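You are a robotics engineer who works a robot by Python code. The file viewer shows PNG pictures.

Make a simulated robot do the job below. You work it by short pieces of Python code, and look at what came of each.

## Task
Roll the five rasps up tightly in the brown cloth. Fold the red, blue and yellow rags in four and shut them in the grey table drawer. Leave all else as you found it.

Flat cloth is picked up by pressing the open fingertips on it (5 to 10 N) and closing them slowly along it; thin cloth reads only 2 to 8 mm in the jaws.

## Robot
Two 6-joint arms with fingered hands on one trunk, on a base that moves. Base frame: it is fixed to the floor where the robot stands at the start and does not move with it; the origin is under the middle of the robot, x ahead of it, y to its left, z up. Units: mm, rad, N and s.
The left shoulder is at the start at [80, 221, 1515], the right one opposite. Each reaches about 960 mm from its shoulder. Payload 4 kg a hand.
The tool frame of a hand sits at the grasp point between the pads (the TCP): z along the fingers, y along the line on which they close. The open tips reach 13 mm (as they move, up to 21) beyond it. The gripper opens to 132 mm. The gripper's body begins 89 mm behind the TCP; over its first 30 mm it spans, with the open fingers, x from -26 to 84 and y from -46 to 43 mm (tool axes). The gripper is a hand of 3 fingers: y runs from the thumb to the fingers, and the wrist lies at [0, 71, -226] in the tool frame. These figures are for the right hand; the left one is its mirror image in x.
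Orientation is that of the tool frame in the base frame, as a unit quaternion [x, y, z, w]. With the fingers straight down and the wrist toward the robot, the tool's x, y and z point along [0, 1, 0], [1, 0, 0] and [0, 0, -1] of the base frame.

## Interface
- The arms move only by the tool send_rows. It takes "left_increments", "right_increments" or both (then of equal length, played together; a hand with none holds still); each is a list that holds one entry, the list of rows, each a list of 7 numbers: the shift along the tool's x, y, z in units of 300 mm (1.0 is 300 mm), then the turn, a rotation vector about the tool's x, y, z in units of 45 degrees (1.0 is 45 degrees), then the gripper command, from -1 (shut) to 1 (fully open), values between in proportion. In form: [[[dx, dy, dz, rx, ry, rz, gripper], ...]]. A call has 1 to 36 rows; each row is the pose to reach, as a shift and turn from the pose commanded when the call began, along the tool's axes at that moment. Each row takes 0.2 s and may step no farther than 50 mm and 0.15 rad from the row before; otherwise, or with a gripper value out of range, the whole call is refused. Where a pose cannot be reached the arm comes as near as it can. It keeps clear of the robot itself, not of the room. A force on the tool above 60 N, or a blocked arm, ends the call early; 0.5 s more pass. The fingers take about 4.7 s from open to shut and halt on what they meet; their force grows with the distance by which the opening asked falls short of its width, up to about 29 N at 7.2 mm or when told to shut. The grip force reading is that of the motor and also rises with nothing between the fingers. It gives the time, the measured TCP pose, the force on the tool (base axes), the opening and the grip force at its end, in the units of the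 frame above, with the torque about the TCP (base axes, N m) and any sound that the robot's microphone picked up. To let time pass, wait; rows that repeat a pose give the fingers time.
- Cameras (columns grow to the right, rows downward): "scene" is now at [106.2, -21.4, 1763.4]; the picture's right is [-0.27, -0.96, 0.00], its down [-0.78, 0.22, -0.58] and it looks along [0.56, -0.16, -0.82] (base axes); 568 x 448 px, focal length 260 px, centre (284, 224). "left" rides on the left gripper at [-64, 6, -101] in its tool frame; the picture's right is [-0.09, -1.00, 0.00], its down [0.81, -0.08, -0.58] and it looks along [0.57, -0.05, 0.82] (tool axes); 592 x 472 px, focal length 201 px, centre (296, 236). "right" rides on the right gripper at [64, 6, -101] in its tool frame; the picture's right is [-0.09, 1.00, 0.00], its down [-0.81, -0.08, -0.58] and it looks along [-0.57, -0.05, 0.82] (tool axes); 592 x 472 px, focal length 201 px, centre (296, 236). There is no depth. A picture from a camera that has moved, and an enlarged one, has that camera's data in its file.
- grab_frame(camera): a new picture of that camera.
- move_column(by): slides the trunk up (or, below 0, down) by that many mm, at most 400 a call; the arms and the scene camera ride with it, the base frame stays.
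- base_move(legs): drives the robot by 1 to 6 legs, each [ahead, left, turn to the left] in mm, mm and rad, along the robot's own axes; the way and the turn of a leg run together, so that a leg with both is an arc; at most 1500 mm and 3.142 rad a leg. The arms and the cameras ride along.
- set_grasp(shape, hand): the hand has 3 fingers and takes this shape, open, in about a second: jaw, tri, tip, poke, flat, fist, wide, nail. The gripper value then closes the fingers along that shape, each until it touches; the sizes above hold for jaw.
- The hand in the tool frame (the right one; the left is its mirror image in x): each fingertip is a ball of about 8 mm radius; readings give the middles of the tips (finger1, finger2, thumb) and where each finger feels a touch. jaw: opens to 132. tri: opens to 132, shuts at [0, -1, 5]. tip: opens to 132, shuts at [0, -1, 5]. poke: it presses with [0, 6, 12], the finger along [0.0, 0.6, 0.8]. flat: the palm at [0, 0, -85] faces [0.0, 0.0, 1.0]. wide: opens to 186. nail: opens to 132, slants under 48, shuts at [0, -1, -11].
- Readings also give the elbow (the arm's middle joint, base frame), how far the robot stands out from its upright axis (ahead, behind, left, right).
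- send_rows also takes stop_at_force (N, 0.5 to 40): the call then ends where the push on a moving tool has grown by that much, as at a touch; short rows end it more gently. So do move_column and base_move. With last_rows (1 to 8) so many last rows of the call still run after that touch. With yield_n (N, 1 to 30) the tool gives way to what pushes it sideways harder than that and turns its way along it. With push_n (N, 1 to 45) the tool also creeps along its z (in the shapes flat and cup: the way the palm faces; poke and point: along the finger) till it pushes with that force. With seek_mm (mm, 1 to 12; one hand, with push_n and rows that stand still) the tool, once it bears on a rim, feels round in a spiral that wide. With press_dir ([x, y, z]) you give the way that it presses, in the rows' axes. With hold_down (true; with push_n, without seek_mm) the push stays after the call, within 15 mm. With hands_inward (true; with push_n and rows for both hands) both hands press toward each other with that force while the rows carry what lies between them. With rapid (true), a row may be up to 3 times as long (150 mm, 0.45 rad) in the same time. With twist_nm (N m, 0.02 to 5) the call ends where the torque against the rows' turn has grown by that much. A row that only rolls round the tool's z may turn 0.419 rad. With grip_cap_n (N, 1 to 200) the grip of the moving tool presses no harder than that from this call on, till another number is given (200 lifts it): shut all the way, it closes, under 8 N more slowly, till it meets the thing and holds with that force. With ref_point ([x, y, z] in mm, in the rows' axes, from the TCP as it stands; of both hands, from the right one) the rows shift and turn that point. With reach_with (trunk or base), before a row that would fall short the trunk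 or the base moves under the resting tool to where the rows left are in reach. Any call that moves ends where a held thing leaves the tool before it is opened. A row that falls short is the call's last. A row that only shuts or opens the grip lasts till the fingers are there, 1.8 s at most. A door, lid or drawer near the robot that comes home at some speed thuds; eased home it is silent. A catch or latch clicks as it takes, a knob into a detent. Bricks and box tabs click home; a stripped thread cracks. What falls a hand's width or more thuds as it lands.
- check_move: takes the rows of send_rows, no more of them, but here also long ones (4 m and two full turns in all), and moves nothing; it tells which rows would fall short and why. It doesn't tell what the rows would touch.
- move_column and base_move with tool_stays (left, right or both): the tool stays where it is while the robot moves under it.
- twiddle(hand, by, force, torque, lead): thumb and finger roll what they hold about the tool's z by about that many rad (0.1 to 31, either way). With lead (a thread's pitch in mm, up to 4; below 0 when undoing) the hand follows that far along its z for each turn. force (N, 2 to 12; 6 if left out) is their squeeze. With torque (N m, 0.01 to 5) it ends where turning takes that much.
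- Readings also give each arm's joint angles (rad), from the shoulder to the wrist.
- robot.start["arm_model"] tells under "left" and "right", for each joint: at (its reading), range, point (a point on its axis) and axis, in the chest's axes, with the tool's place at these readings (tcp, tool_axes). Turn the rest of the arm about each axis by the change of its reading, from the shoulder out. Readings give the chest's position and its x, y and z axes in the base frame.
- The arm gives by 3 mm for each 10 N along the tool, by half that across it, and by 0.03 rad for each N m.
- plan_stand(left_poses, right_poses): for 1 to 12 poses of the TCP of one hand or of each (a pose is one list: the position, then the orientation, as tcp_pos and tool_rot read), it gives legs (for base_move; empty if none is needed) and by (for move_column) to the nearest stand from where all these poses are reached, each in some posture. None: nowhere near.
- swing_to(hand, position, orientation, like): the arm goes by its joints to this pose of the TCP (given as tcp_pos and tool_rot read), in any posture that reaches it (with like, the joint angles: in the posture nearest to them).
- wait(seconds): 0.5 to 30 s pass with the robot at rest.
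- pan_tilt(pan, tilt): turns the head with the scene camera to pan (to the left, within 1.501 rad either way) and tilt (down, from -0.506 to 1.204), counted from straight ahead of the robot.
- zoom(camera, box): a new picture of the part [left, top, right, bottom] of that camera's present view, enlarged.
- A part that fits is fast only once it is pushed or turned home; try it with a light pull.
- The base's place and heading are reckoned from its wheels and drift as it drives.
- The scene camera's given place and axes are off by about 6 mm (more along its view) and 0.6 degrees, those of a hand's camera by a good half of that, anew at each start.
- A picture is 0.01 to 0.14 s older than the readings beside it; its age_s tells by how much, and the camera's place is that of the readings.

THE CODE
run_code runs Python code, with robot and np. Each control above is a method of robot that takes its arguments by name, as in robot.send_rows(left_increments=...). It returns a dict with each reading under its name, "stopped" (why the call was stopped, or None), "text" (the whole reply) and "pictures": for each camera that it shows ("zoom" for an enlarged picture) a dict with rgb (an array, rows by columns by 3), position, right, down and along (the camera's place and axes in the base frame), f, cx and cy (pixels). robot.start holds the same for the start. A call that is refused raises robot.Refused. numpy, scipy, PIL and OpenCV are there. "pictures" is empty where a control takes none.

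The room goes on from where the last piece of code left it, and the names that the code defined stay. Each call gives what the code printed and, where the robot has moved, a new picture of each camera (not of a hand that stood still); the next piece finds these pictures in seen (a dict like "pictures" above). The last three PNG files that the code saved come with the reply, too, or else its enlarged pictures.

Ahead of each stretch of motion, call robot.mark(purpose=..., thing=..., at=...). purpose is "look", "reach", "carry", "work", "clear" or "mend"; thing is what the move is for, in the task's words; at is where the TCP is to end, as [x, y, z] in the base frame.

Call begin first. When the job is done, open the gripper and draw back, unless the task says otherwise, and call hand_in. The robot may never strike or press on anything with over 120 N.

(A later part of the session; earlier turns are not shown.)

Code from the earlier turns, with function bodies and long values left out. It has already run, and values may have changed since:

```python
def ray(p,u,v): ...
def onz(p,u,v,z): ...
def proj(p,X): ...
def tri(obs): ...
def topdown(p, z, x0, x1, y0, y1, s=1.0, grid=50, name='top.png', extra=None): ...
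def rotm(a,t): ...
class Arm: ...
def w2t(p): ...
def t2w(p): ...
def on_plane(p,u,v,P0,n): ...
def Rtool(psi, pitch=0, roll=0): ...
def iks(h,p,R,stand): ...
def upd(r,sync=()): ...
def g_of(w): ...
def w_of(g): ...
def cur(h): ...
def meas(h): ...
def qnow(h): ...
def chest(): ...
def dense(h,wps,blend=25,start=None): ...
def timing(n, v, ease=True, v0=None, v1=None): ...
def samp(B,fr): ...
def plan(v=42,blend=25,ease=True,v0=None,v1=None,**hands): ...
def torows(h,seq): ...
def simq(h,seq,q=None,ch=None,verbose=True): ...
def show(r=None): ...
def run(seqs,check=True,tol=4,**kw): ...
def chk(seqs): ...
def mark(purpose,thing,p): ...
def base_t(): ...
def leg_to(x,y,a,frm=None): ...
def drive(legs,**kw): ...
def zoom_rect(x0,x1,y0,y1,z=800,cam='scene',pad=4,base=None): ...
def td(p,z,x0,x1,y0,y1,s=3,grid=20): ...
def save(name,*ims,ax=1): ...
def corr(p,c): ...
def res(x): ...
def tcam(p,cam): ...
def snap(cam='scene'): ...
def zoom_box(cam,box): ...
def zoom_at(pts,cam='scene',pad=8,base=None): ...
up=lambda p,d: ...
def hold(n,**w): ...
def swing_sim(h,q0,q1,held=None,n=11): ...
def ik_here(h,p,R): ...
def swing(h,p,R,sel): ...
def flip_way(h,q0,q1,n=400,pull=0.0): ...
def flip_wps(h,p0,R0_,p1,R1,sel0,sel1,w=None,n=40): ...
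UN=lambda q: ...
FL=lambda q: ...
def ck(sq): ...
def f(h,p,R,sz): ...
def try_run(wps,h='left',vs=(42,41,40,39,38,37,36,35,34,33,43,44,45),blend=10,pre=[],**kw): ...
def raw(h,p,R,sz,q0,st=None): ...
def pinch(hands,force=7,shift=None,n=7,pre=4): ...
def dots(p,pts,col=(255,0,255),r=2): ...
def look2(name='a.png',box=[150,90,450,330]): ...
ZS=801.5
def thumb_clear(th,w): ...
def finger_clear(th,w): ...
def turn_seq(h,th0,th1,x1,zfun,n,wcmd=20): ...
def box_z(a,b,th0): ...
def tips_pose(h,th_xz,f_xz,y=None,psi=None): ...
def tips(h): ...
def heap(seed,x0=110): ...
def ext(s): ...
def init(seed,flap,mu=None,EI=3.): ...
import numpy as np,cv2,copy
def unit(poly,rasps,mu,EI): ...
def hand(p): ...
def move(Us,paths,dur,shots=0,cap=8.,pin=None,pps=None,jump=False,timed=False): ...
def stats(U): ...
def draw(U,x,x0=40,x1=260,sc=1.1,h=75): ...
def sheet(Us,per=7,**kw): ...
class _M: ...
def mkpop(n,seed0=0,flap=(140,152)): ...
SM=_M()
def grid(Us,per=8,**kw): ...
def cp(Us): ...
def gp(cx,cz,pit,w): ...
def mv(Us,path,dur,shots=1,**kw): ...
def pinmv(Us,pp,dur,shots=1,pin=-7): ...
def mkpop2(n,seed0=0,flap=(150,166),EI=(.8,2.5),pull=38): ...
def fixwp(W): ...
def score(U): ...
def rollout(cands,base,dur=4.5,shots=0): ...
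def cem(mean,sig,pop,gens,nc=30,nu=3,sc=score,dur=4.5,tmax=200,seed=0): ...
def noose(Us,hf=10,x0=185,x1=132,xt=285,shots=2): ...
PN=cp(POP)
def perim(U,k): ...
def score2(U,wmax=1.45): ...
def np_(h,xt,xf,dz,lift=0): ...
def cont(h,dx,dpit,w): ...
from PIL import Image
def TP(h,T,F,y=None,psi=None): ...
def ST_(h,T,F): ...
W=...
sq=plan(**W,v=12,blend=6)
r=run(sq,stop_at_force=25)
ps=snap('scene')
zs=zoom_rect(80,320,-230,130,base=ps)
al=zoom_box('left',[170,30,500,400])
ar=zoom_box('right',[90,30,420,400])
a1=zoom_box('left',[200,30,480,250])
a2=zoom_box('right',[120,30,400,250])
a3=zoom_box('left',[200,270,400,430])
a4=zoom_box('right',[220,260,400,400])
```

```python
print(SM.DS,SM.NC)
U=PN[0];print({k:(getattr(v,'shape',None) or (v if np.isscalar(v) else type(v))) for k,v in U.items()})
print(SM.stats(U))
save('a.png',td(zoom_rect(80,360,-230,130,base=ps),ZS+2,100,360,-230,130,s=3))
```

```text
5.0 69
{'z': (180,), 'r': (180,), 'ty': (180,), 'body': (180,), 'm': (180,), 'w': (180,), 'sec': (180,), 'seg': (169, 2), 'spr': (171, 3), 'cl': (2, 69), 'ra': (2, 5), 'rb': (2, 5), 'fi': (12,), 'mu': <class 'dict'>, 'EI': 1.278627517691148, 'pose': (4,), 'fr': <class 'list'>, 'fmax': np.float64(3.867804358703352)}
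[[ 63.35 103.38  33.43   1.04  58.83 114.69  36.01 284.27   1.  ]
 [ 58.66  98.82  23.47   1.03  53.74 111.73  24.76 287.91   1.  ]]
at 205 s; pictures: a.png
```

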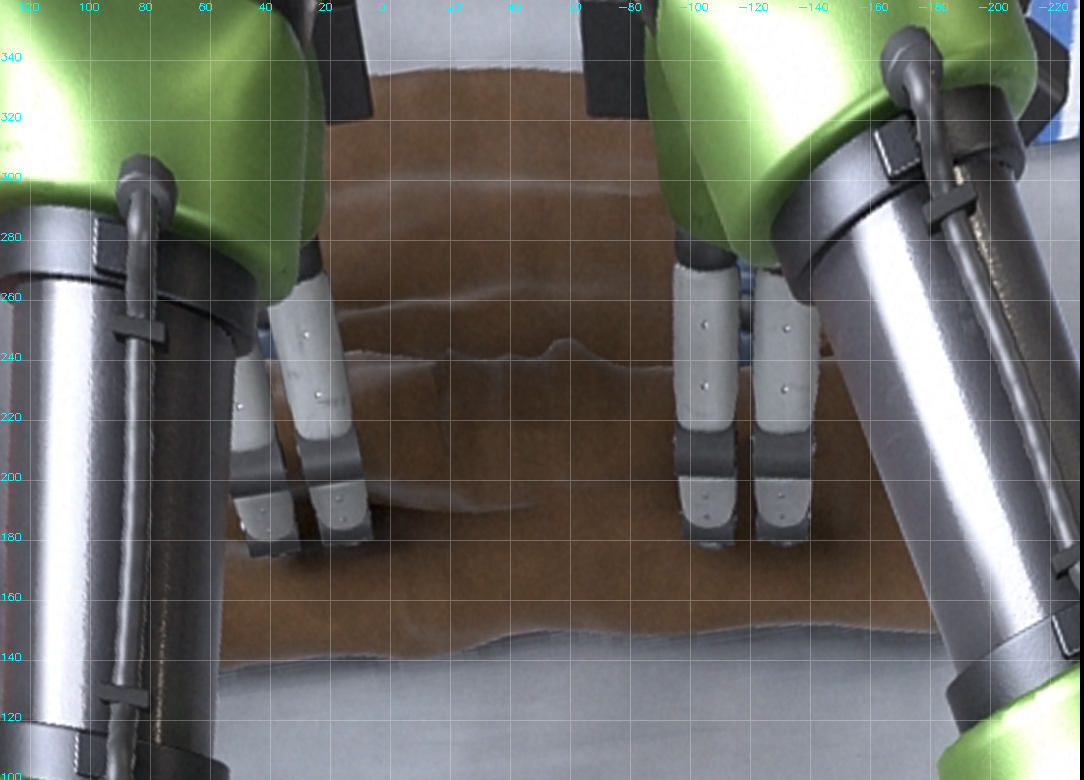

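```python
def mkpop3(n,seed0=0,EI=(.8,4)):
    Us=[]
    for i in range(n):
        rg=np.random.default_rng(2000+seed0+i)
        mu=dict(fc=rg.uniform(.8,1.2),ct=rg.uniform(.35,.6),cc=rg.uniform(.35,.9),rc=rg.uniform(.35,.8),rr=rg.uniform(.3,.6))
        sides=rg.permutation([0,0,0,1,1])
        xs=[(163,9),(186,9),(208,9),(192,25),(198,41)] if i%2 else [(163,9),(186,9),(208,9),(185,25),(206,25)]
        ra=[(x+rg.normal(),z,rg.normal()*.1,sd) for (x,z),sd in zip(xs,sides)]
        Us.append(SM.unit([(226,4),(221,20),(219,42),(205,52),(180,50),(170,24),(150,20),(144,10),(149,.8),(600,.8)],ra,mu,rg.uniform(*EI)))
    SM.move(Us,[[(200,260,90,260)]]*n,.8,1,jump=True);return Us
P3=mkpop3(12)
print(np.round([SM.stats(U)[0] for U in P3[:4]]))
Us=cp(P3[:6])
x_pin=Us[0]['z'][Us[0]['cl'][0][-12]].real;print(x_pin)
pp=[(x_pin,20),(240,70),(195,118),(150,135),(105,120),(65,75),(42,30)]
for q in pp: pinmv(Us,[q],.8,1,pin=-12)
SM.move(Us,[[tuple(U['pose'])] for U in Us],.8,1)
im=SM.sheet(Us[:4],per=5,x0=0,x1=340,sc=.9,h=145);print(im.shape)
Image.fromarray(im).resize((im.shape[1]*3//4,im.shape[0]*3//4),Image.LANCZOS).save('a.png')
print(np.round([SM.stats(U) for U in Us],2))
```

```text
[[156. 219.  29.   1. 133. 236.  31. 337.   1.]
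 [155. 217.  43.   1. 137. 233.  45. 337.   1.]
 [153. 220.  29.   1. 133. 235.  31. 337.   1.]
 [154. 215.  34.   1. 134. 235.  35. 337.   1.]]
282.34217710185914
(2112, 1550, 3)
[[[100.2  163.2   29.48   1.04  47.03 167.59  31.39  79.5    1.01]
  [111.66 160.21  31.39   1.48  50.06 163.97  32.87  85.08   0.99]]

 [[118.36 167.47  43.21   1.02  26.78 169.35  44.24  27.17   1.  ]
  [120.77 163.28  28.46   1.04  25.8  169.52  30.1   26.09   1.02]]

 [[114.64 166.33  43.6    1.08  53.85 168.7   44.77  71.54   1.  ]
  [127.47 162.02  31.28   1.08  47.86 165.03  32.97  80.52   1.01]]

 [[116.5  164.27  34.97   1.03  38.89 166.02  35.97  60.83   1.01]
  [124.73 171.23  28.65   1.01  46.65 173.93  31.57  55.79   0.99]]

 [[118.87 165.03  33.35   1.    16.85 172.4   34.72  16.85   1.  ]
  [124.85 163.62  33.16   1.02  21.74 169.81  34.54  21.74   1.01]]

 [[108.87 168.17  22.64   1.03  22.27 175.23  25.42  22.27   1.01]
  [121.72 169.    26.76   1.01  27.84 176.83  28.62  27.84   0.97]]]
at 205 s; pictures: a.png
```

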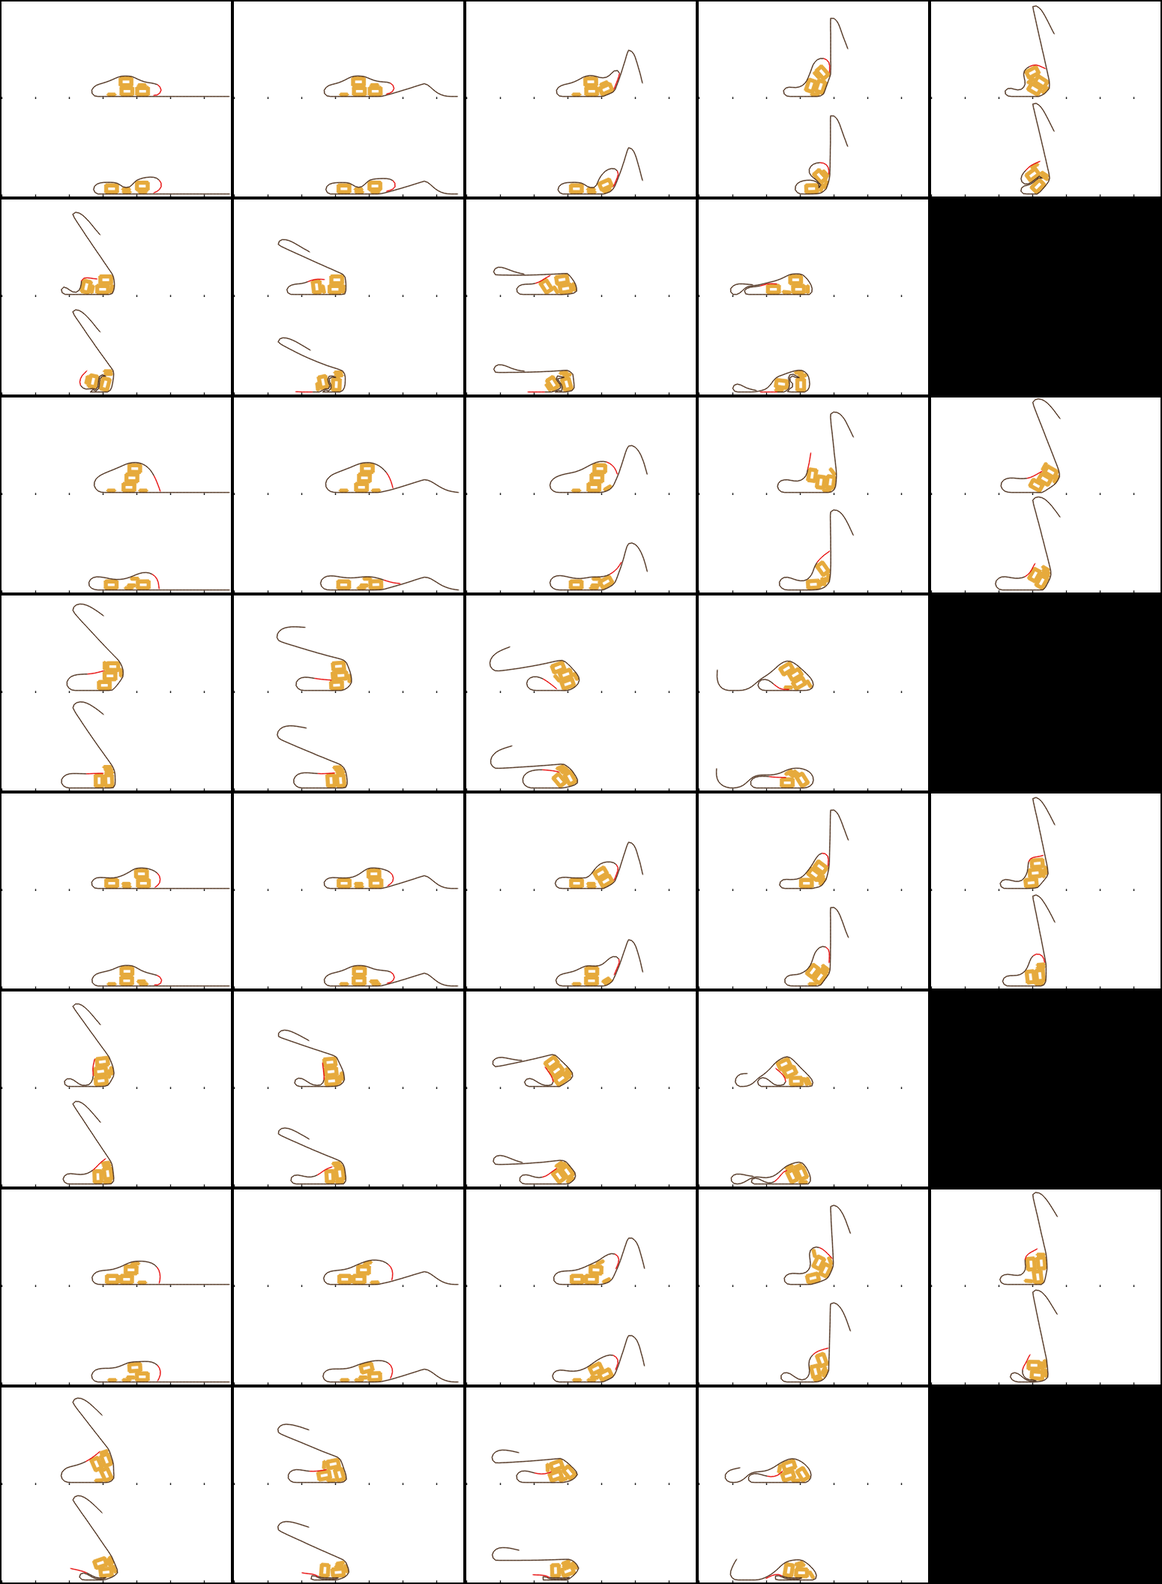

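```python
def sheet(Us,name='a.png',per=6,sc=1.,**kw):
    im=SM.sheet(Us,per=per,sc=sc,**kw)
    f_=min(1,1900/im.shape[1],1500/im.shape[0])
    Image.fromarray(im).resize((int(im.shape[1]*f_),int(im.shape[0]*f_)),Image.LANCZOS).save(name)
np.set_printoptions(linewidth=200,suppress=True)
Us=cp(P3)
mv(Us,[(320,60,248,60),(320,7.3,248,8.5)],.7,1,jump=True)
mv(Us,[(320,7.3,172,8.5)],2.2,3)
mv(Us,[(320,7.3,180,12),(320,60,195,60)],.9,1)
sheet(Us[:6],per=6,x0=60,x1=345,h=80)
print(np.round([np.ravel(SM.stats(U)) for U in Us],2))
P4=cp(Us)
```

```text
[[109.36 163.83  29.47   1.06  99.   170.98  31.06 333.03   1.   120.16 168.32  23.47   1.05 104.49 182.43  24.72 332.32   1.  ]
 [121.89 169.93  43.35   1.05 109.28 180.89  45.58 333.62   0.95 115.62 170.53  15.56   0.98  96.87 187.33  21.46 334.06   0.93]
 [108.27 162.35  29.49   1.04  96.72 170.1   31.85 332.55   1.   114.56 164.69  29.47   1.05  96.4  169.32  31.58 334.06   1.  ]
 [112.49 166.59  33.32   1.04 100.27 174.3   34.98 332.63   0.99 118.82 166.86  29.45   1.05  96.86 170.34  31.5  332.78   1.  ]
 [113.46 168.8   29.48   1.01  97.13 180.5   30.92 332.92   0.94 114.05 168.24  19.51   1.    94.62 180.55  23.78 333.84   0.94]
 [114.32 168.7   30.21   1.02  95.82 174.66  32.44 333.27   0.9  126.86 175.92  36.02   0.98 100.27 186.63  37.11 333.04   0.86]
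 [112.52 166.59  29.5    1.03  96.17 173.32  30.98 332.16   0.98 110.69 167.16  19.53   0.97  92.52 180.48  21.51 333.33   0.89]
 [113.61 167.71  35.63   1.05 100.3  173.39  36.46 333.13   0.98 125.66 183.36  25.75   1.    90.87 173.97  26.82 332.49   0.63]
 [110.19 164.42  29.46   1.04  95.46 170.63  31.15 332.96   0.99 109.8  166.26  19.53   0.97  90.75 177.73  20.89 333.14   0.88]
 [110.45 164.6   29.46   1.04  96.79 170.69  31.46 333.34   0.99 120.67 168.71  33.32   1.02 100.05 180.92  34.81 332.7    0.94]
 [111.31 166.7   29.48   1.05  94.99 167.16  31.44 332.9    1.   117.13 165.16  29.49   1.01  96.73 177.69  31.52 333.46   0.94]
 [123.1  171.38  43.34   1.06 107.85 176.04  45.84 332.61   0.92 111.17 165.17  19.5    1.01  90.95 176.76  20.69 333.26   0.96]]
at 205 s; pictures: a.png
```

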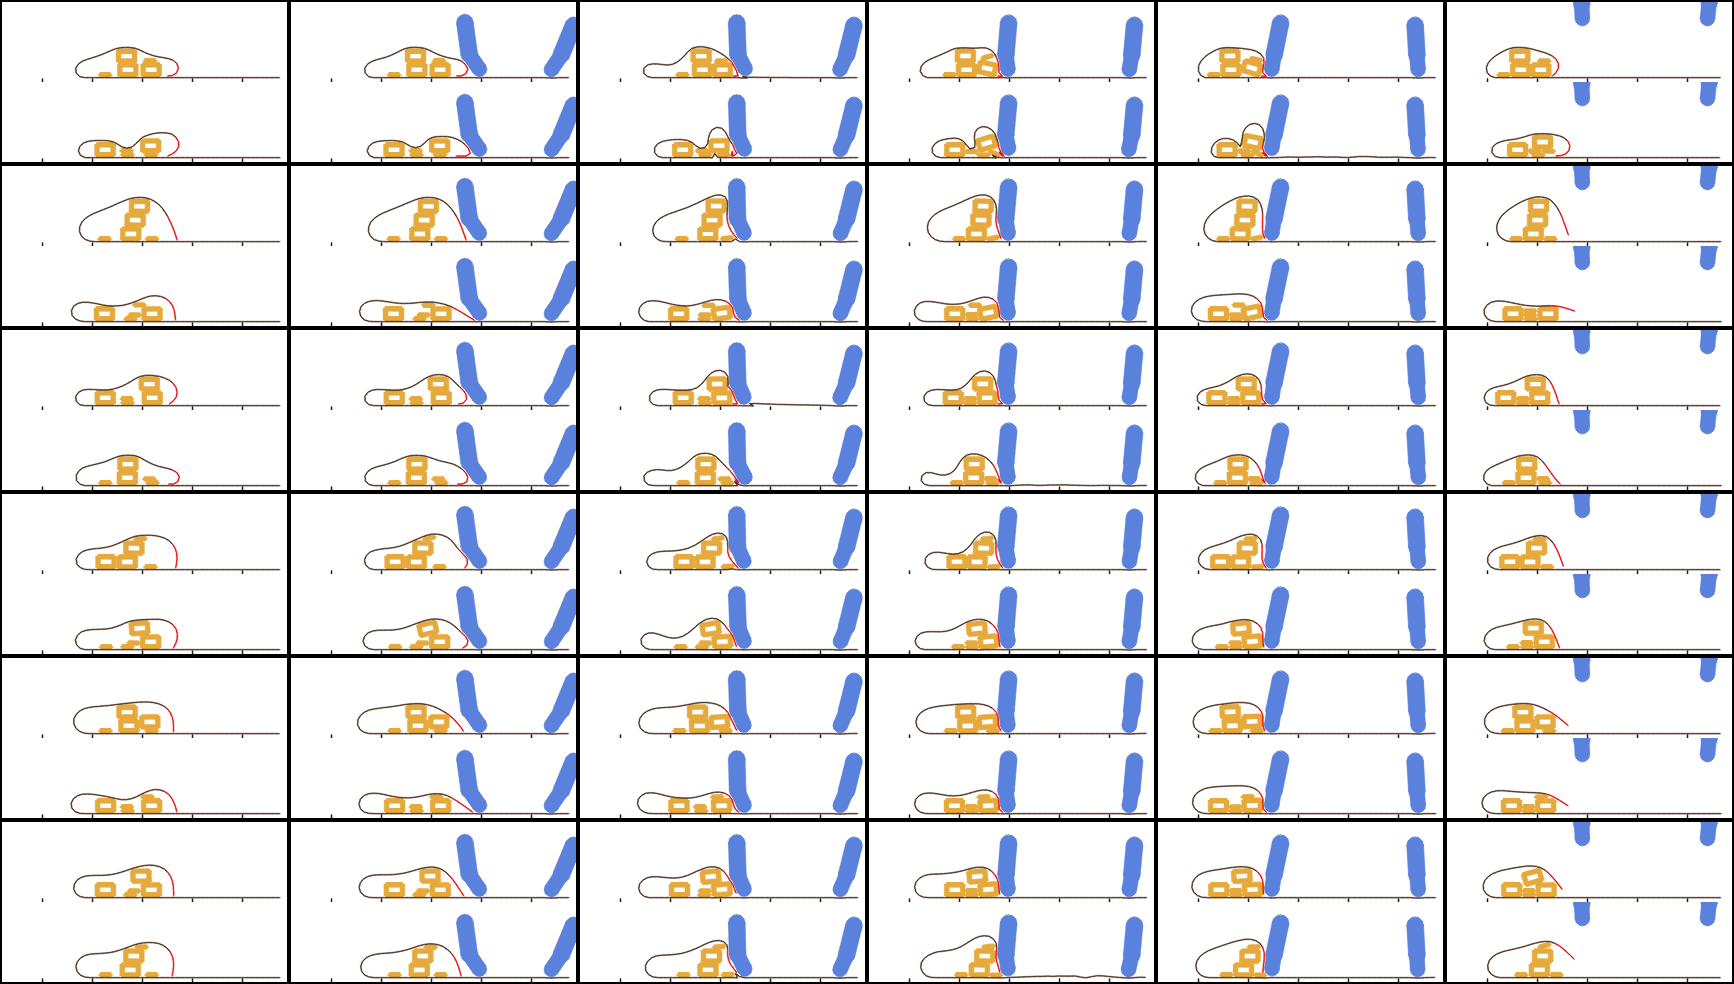

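```python
YN={'left':40,'right':-120};PN_={'left':187,'right':180}
def NP(h,T,F): return TP(h,T,F,y=YN[h],psi=PN_[h])
W={}
for h in('left','right'):
    p,R,w=cur(h)
    W[h]=[(p+[2,0,12],R,w+8),(p+[6,0,34],R,w+10),NP(h,(282,64),(222,66))]
sq=plan(**W,v=26,blend=8,v0=8)
print(ck(sq))
mark('mend','brown cloth with the rasps',W['right'][-1][0])
r=run(sq);show(r)
al=zoom_box('left',[120,30,470,400]);ar=zoom_box('right',[120,30,470,400])
save('a.png',td(al,ZS+3,110,350,-215,120,s=3),td(ar,ZS+3,110,350,-215,120,s=3),ax=0)
save('b.png',al['rgb'],ar['rgb'])
print(al['position'],ar['position'])
```

```text
every row is in reach
  left: rows 7 err 0.1 margins [1.72 1.47 0.9  2.66 0.48 0.07] maxdq 0.06 elbowz 979 qend [-0.11  0.38  1.63 -0.15 -1.36 -2.93]
  right: rows 7 err 0.1 margins [1.41 1.63 1.12 2.59 0.5  0.29] maxdq 0.07 elbowz 1007 qend [-0.44  0.51  1.43 -0.28 -1.32 -2.71]
left: p [250.5  40.4 864.1] z [-0.06  0.   -1.  ] psi -173.0 w 43.0 gf 0.0 F [-0.1 -0.2 -0.3] dcmd [-1.2  0.4 -7. ]
right: p [ 250.7 -120.9  864.3] z [-0.06 -0.01 -1.  ] psi 179.8 w 44.1 gf 0.1 F [ 0.6  0.3 -0.3] dcmd [-1.  -0.9 -6.8]
t 206.8 stopped None
   | left joints allow a turn about the tool's z of: [0.0, -1.571]
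   | right joints allow a turn about the tool's z of: [1.571, -0.175]
   | stops so far: 1
[243.12 103.84 965.41] [ 250.91 -185.83  968.04]
at 207 s; pictures: scene, right, left, a.png, b.png
```

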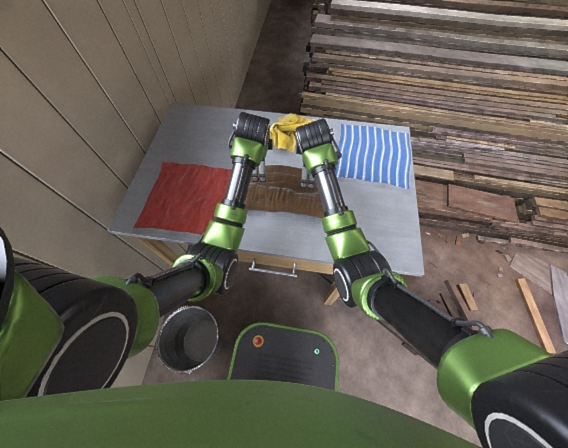

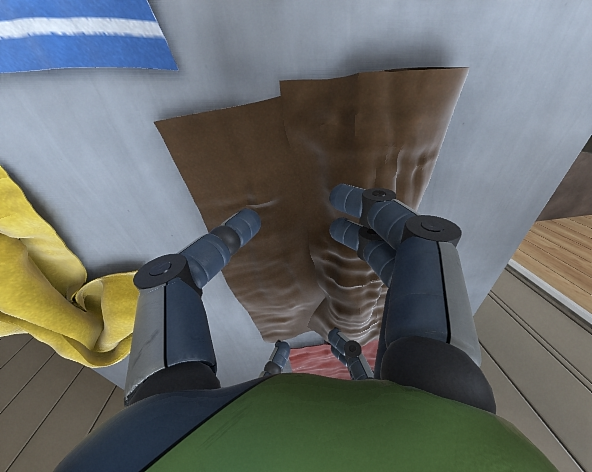

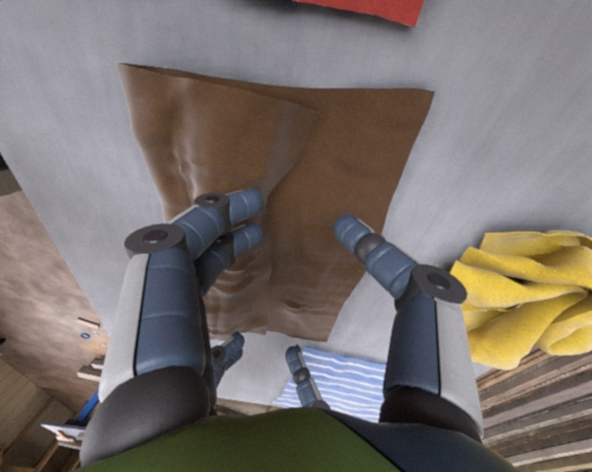

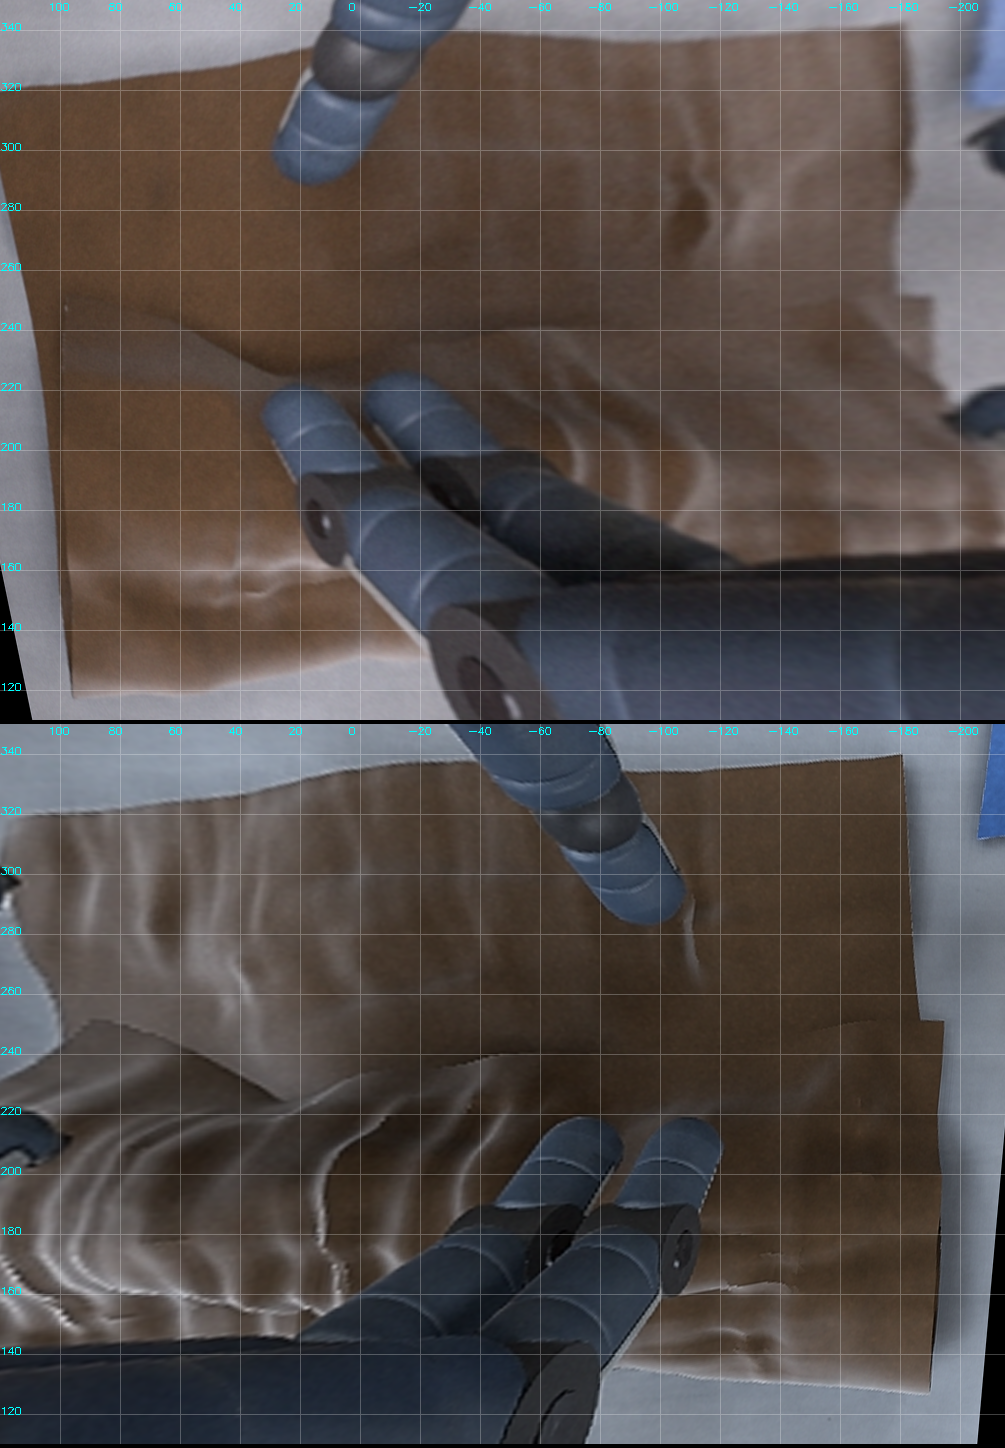

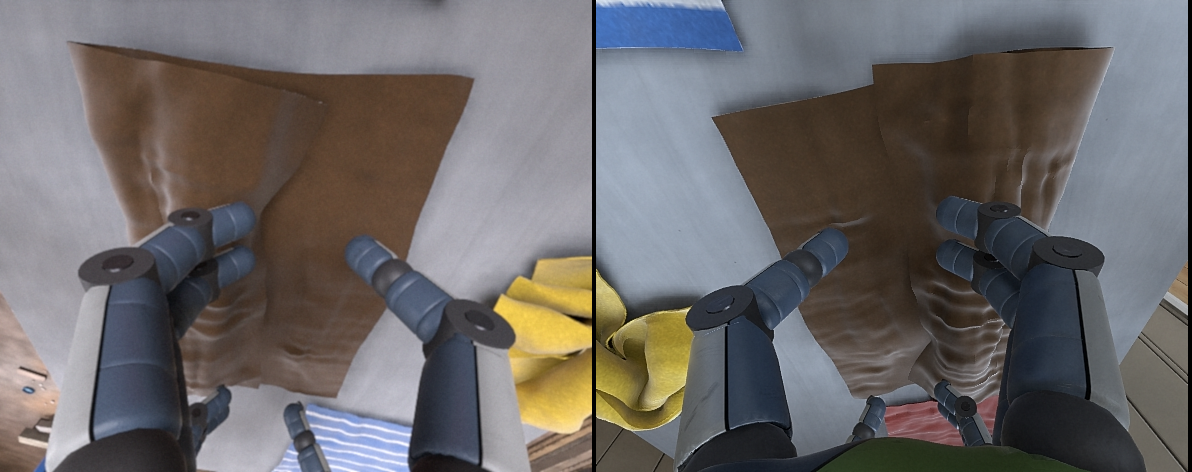

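```python
upd({},('left','right'))
YN={'left':56,'right':-132};PN_={'left':186,'right':180}
XF={'left':230,'right':234};XT={'left':280,'right':286}
W={h:[NP(h,(XT[h]-2,36),(XF[h]-6,37)),NP(h,(XT[h],12),(XF[h],12.7))] for h in YN}
sq=plan(**W,v=18,blend=6)
print(ck(sq))
mark('work','cinch the brown cloth round the rasps',NP('right',(XT['right'],8),(176,8.7))[0])
r=run(sq,stop_at_force=12);show(r)
for h in W: print(h,tips(h)-[0,0,ZS])
al,ar=look2('b.png',[150,70,450,390])
```

```text
every row is in reach
  left: rows 6 err 0.1 margins [1.76 1.48 0.96 2.72 0.66 0.04] maxdq 0.05 elbowz 980 qend [-0.08  0.33  1.54 -0.12 -1.2  -2.96]
  right: rows 6 err 0.0 margins [1.43 1.62 1.17 2.58 0.7  0.29] maxdq 0.05 elbowz 1006 qend [-0.42  0.47  1.33 -0.28 -1.17 -2.69]
left: p [254.7  55.9 818.1] z [-0.01  0.   -1.  ] psi -174.2 w 34.9 gf 0.1 F [-0.  -0.5  0.4] dcmd [ 0.1 -0.1 -0.4]
right: p [ 259.5 -131.6  817.7] z [-0.01  0.   -1.  ] psi 179.8 w 35.3 gf 0.1 F [1.2 0.3 0.7] dcmd [-0.1  0.4 -0.8]
t 209.6 stopped None
   | left joints allow a turn about the tool's z of: [0.0, -1.745]
   | right joints allow a turn about the tool's z of: [1.92, -0.175]
   | stops so far: 1
left [[228.2  65.   12. ]
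 [230.8  41.2  12. ]
 [281.   58.8  13.4]]
right [[ 232.7 -143.6   12. ]
 [ 233.3 -119.6   11.6]
 [ 286.1 -132.3   11.3]]
at 210 s; pictures: scene, right, left, b.png
```

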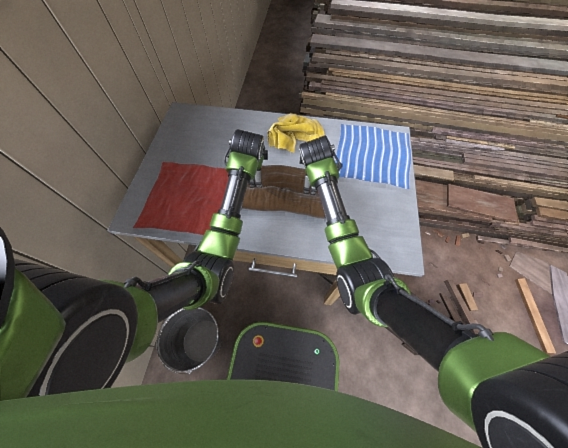

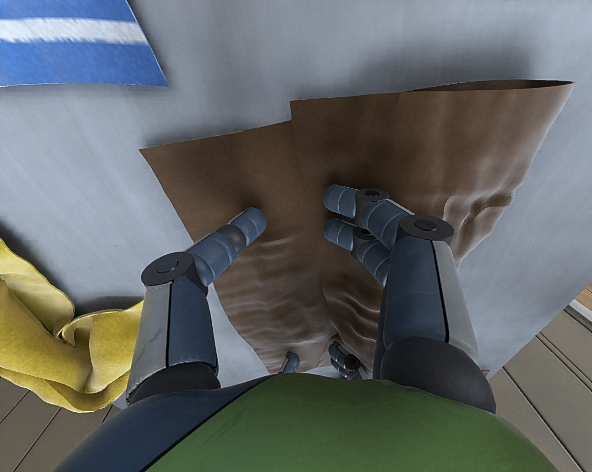

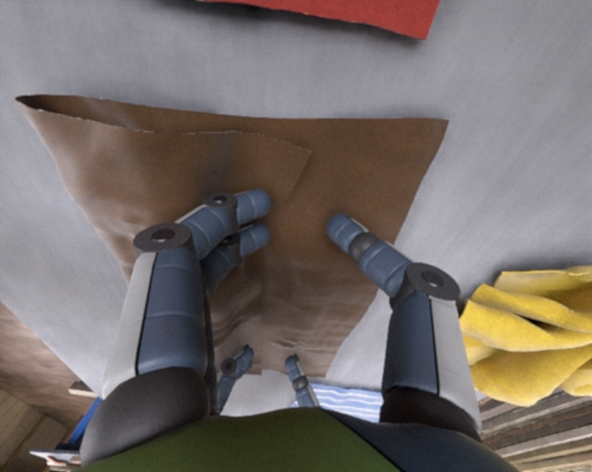

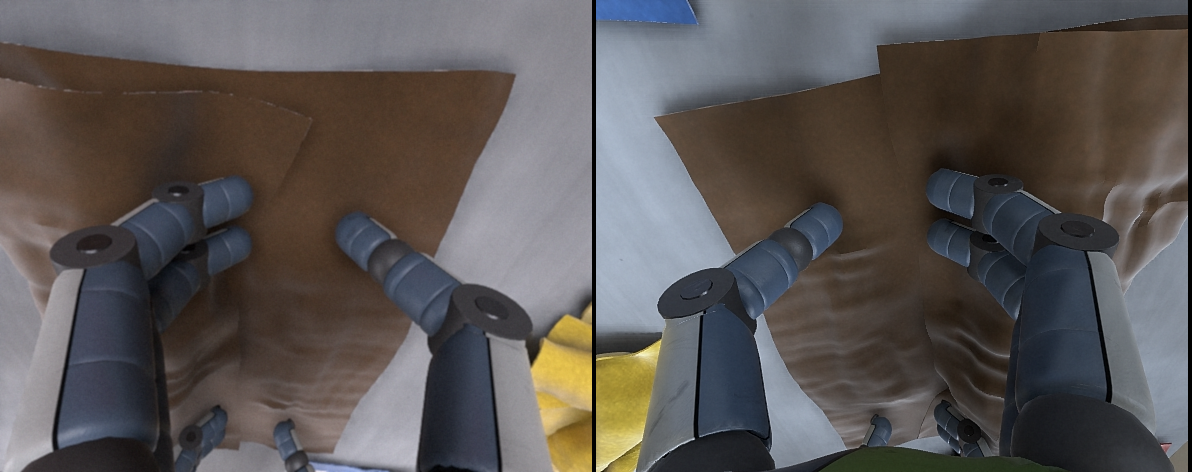

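```python
DZ={'left':2.2,'right':.9}
sq={h:[NP(h,(XT[h],8),(XF[h],8+DZ[h]))]*4+[NP(h,(XT[h],8),(x,8+DZ[h])) for x in np.linspace(XF[h],170,13)[1:]] for h in YN}
print(ck(sq))
r=run(sq,push_n=12);show(r)
for h in W: print(h,tips(h)-[0,0,ZS])
al,ar=look2('b.png',[60,50,530,420])
ps=snap('scene');zs=zoom_rect(80,340,-230,130,base=ps)
save('a.png',td(zs,ZS+10,80,350,-230,130,s=3))
```

```text
every row is in reach
  left: rows 16 err 0.0 margins [1.79 1.4  0.92 2.74 0.78 0.04] maxdq 0.04 elbowz 970 qend [-0.08  0.25  1.64 -0.13 -1.23 -2.96]
  right: rows 16 err 0.1 margins [1.42 1.54 1.12 2.56 0.8  0.31] maxdq 0.02 elbowz 990 qend [-0.45  0.38  1.45 -0.3  -1.21 -2.68]
left: p [226.4  55.2 814.6] z [-0.02 -0.   -1.  ] psi -174.2 w 89.5 gf 0.1 F [ 2.1 -1.6  9.4] dcmd [0. 0. 0.]
right: p [ 229.  -130.8  813.8] z [-0.01  0.01 -1.  ] psi 179.8 w 103.1 gf 4.5 F [ 5.3  1.5 10.5] dcmd [0. 0. 0.]
t 213.4 stopped None
   | left_touch: [[-7.8, 63.4, 0.1], -, -]
   | left joints allow a turn about the tool's z of: [0.0, -1.745]
   | right joints allow a turn about the tool's z of: [1.745, -0.175]
   | stops so far: 1
left [[173.7  61.4   9.1]
 [173.5  37.    9.2]
 [281.1  60.5   8.6]]
right [[ 169.9 -143.     6.6]
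 [ 172.  -118.4    7.4]
 [ 288.7 -130.4    7.2]]
at 215 s; pictures: scene, right, left, b.png, a.png
```

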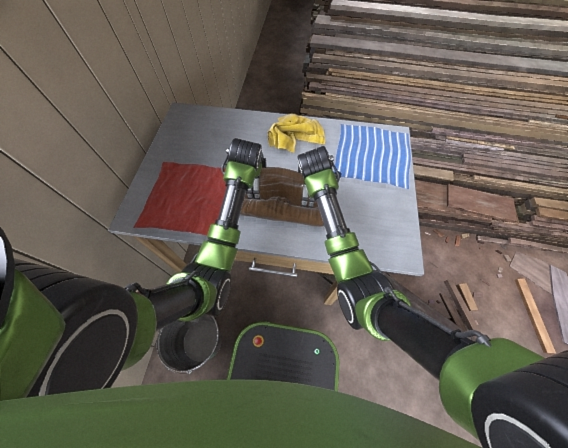

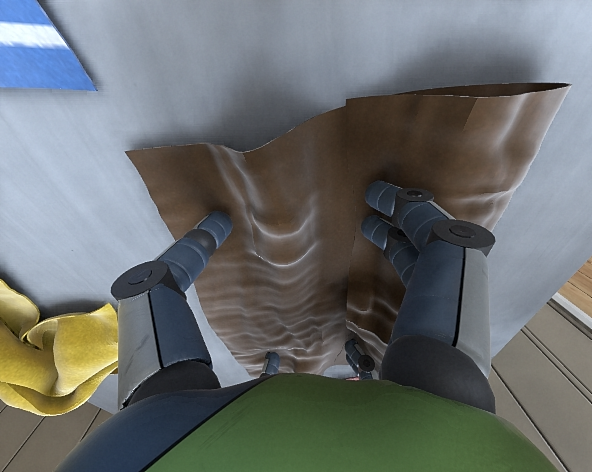

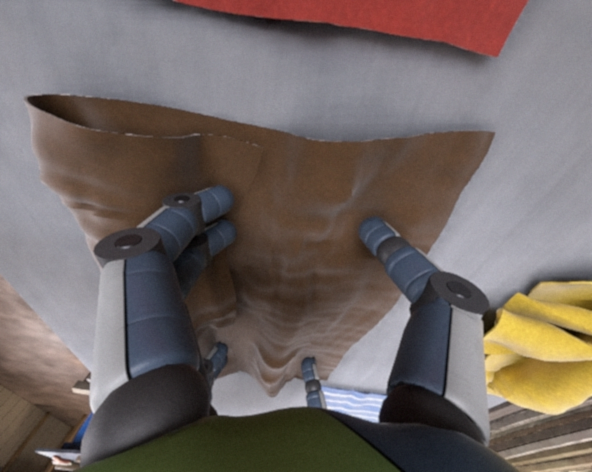

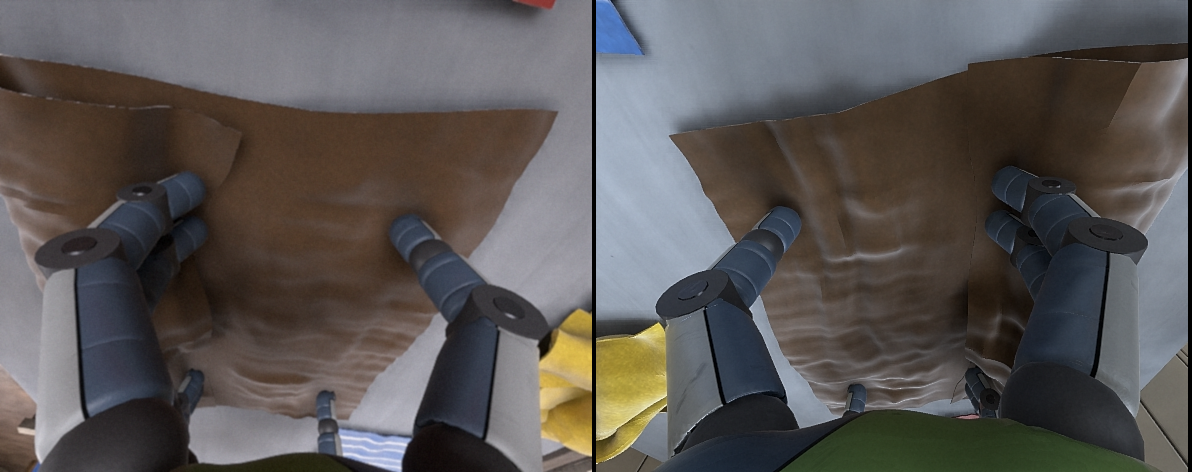

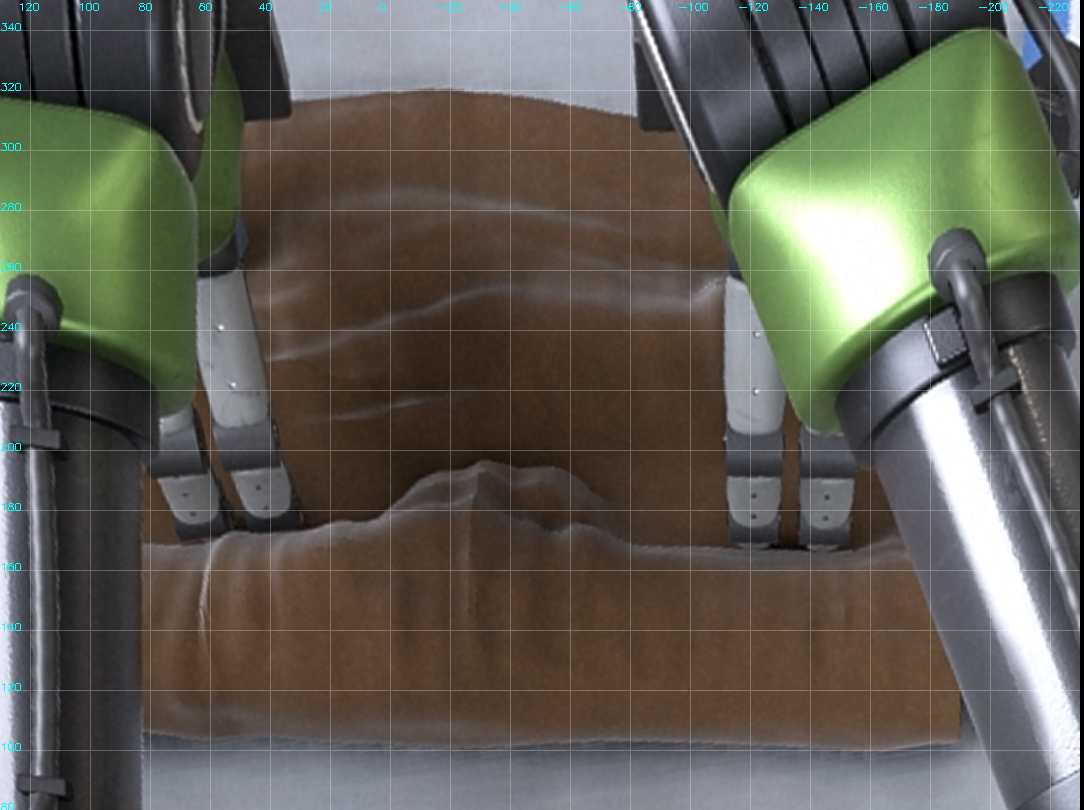

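```python
r=robot.grab_frame(camera='right');print(r['text']);print([k for k in r])
print([ (np.round(s[0],1),round(s[2],1)) for s in sq['right'][-3:]])
```

```text
taken
['stopped', 'text', 'taken', 'pictures']
[(array([ 232.9, -132. ,  814.6]), np.float64(88.3)), (array([ 230.2, -132. ,  814.6]), np.float64(93.7)), (array([ 227.5, -132. ,  814.6]), np.float64(99.0))]
at 215 s; pictures: none, as the robot has not moved
```

```python
r=upd(robot.wait(seconds=.5));show(r)
for h in W: print(h,tips(h)-[0,0,ZS])
al=zoom_box('left',[10,50,530,420]);ar=zoom_box('right',[70,50,590,420])
save('a.png',td(al,ZS+3,80,350,-215,120,s=2.6),td(ar,ZS+3,80,350,-215,120,s=2.6),ax=0)
save('b.png',al['rgb'],ar['rgb'])
```

```text
left: p [225.4  55.5 814.5] z [-0.02 -0.   -1.  ] psi -174.0 w 75.2 gf 0.5 F [0.2 0.1 8.4] dcmd [-0.9  0.3 -0.1]
right: p [ 227.5 -130.7  813.8] z [-0.01  0.01 -1.  ] psi 179.8 w 82.3 gf 0.4 F [ 0.   0.6 11.9] dcmd [-1.5  0.1  0. ]
t 215.4 stopped None
   | left_mean force: [0.28, -0.21, 8.67]
   | left_touch: [-, -, [-0.1, -52.9, 12.9]]
   | right_mean force: [0.0, 0.72, 11.85]
   | stops so far: 1
left [[178.3  62.2   9.3]
 [181.   39.    8. ]
 [271.9  60.2   7.7]]
right [[ 176.4 -142.5    7.9]
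 [ 176.4 -118.9    8.2]
 [ 277.1 -131.6    8.2]]
at 215 s; pictures: scene, a.png, b.png
```

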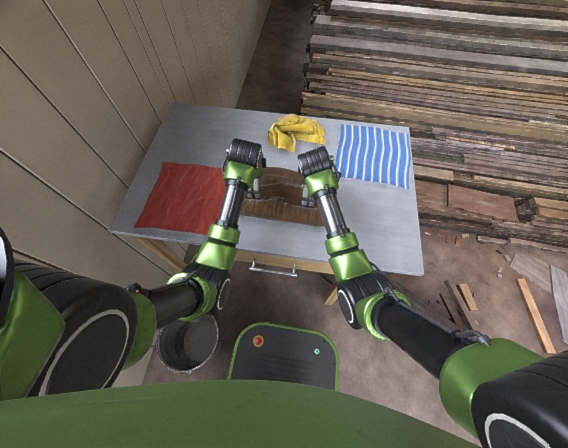

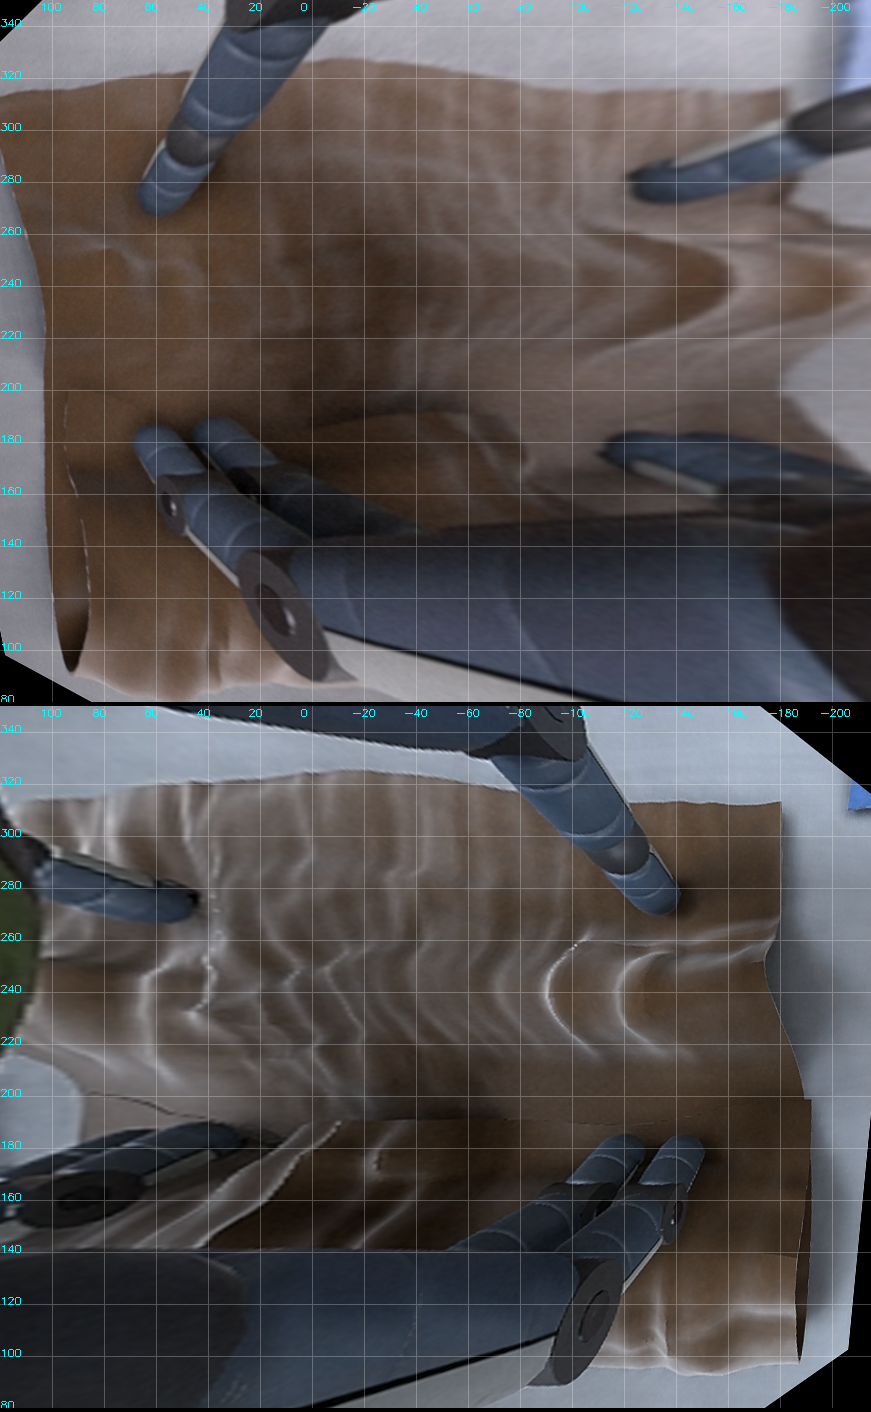

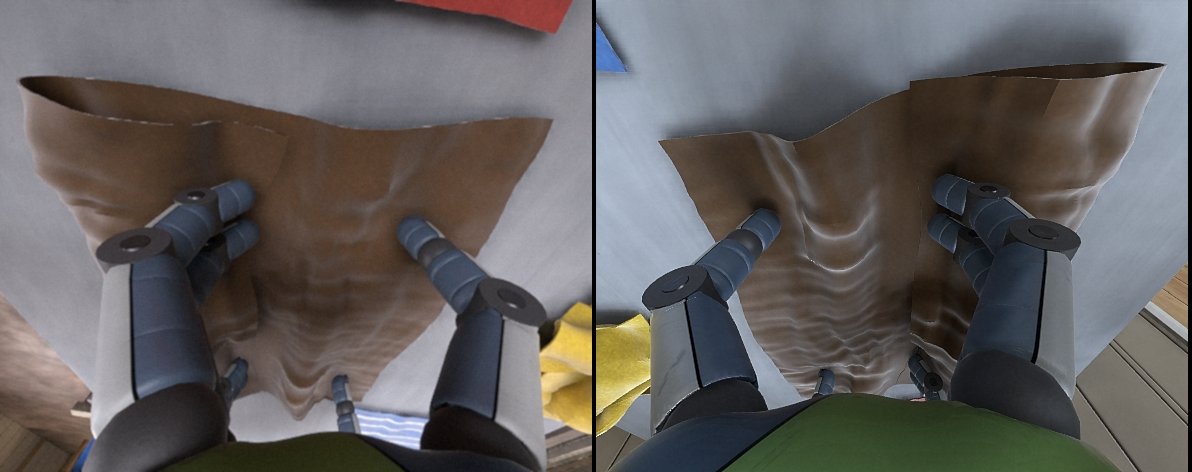

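```python
upd({},('left','right'))
XT={'left':282,'right':286}
sq={}
for h in YN:
    t=tips(h);T0=t[2,0];F0=t[:2,0].mean();s=[]
    for k in range(1,13):
        xt=T0+(XT[h]-T0)*min(1,k/4);xf=F0+(XT[h]-149-F0)*k/12
        p,R,w=NP(h,(xt,7.5),(xf,7.5+DZ[h]));p[2]=cur(h)[0][2]-2.5;s.append((p,R,w))
    sq[h]=s+[s[-1]]*2
print(ck(sq))
mark('work','cinch the brown cloth round the rasps',sq['right'][-1][0])
r=run(sq,push_n=12);show(r)
for h in W: print(h,tips(h)-[0,0,ZS])
al=zoom_box('left',[10,50,530,420]);ar=zoom_box('right',[70,50,590,420])
save('b.png',al['rgb'],ar['rgb'])
ps=snap('scene');zs=zoom_rect(60,340,-230,130,base=ps)
save('a.png',td(zs,ZS+10,60,350,-230,130,s=3))
```

```text
every row is in reach
  left: rows 14 err 0.0 margins [1.78 1.36 0.87 2.74 0.78 0.05] maxdq 0.02 elbowz 964 qend [-0.08  0.21  1.69 -0.13 -1.23 -2.95]
  right: rows 14 err 0.0 margins [1.41 1.5  1.07 2.56 0.79 0.33] maxdq 0.01 elbowz 984 qend [-0.46  0.35  1.49 -0.31 -1.21 -2.67]
left: p [208.   55.8 812.1] z [-0.02 -0.   -1.  ] psi -174.0 w 131.9 gf 0.0 F [ 4.6  1.  14.4] dcmd [0. 0. 0.]
right: p [ 212.9 -132.5  813.3] z [-0.01 -0.01 -1.  ] psi -179.8 w 131.9 gf 0.1 F [ 4.   0.3 11.8] dcmd [0. 0. 0.]
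t 218.8 stopped None
   | left_mean force: [4.02, 0.44, 14.23]
   | left_touch: [-, -, [0.1, -76.8, 9.8]]
   | right_mean force: [3.87, 0.08, 12.78]
   | left joints allow a turn about the tool's z of: [0.0, -1.571]
   | right joints allow a turn about the tool's z of: [1.571, -0.175]
   | stops so far: 1
left [[132.4  60.1   6.6]
 [133.6  36.1   7.1]
 [284.4  64.1   6.4]]
right [[ 139.9 -145.     6.9]
 [ 138.  -120.4    7. ]
 [ 288.4 -132.     6.1]]
at 219 s; pictures: scene, right, left, b.png, a.png
```

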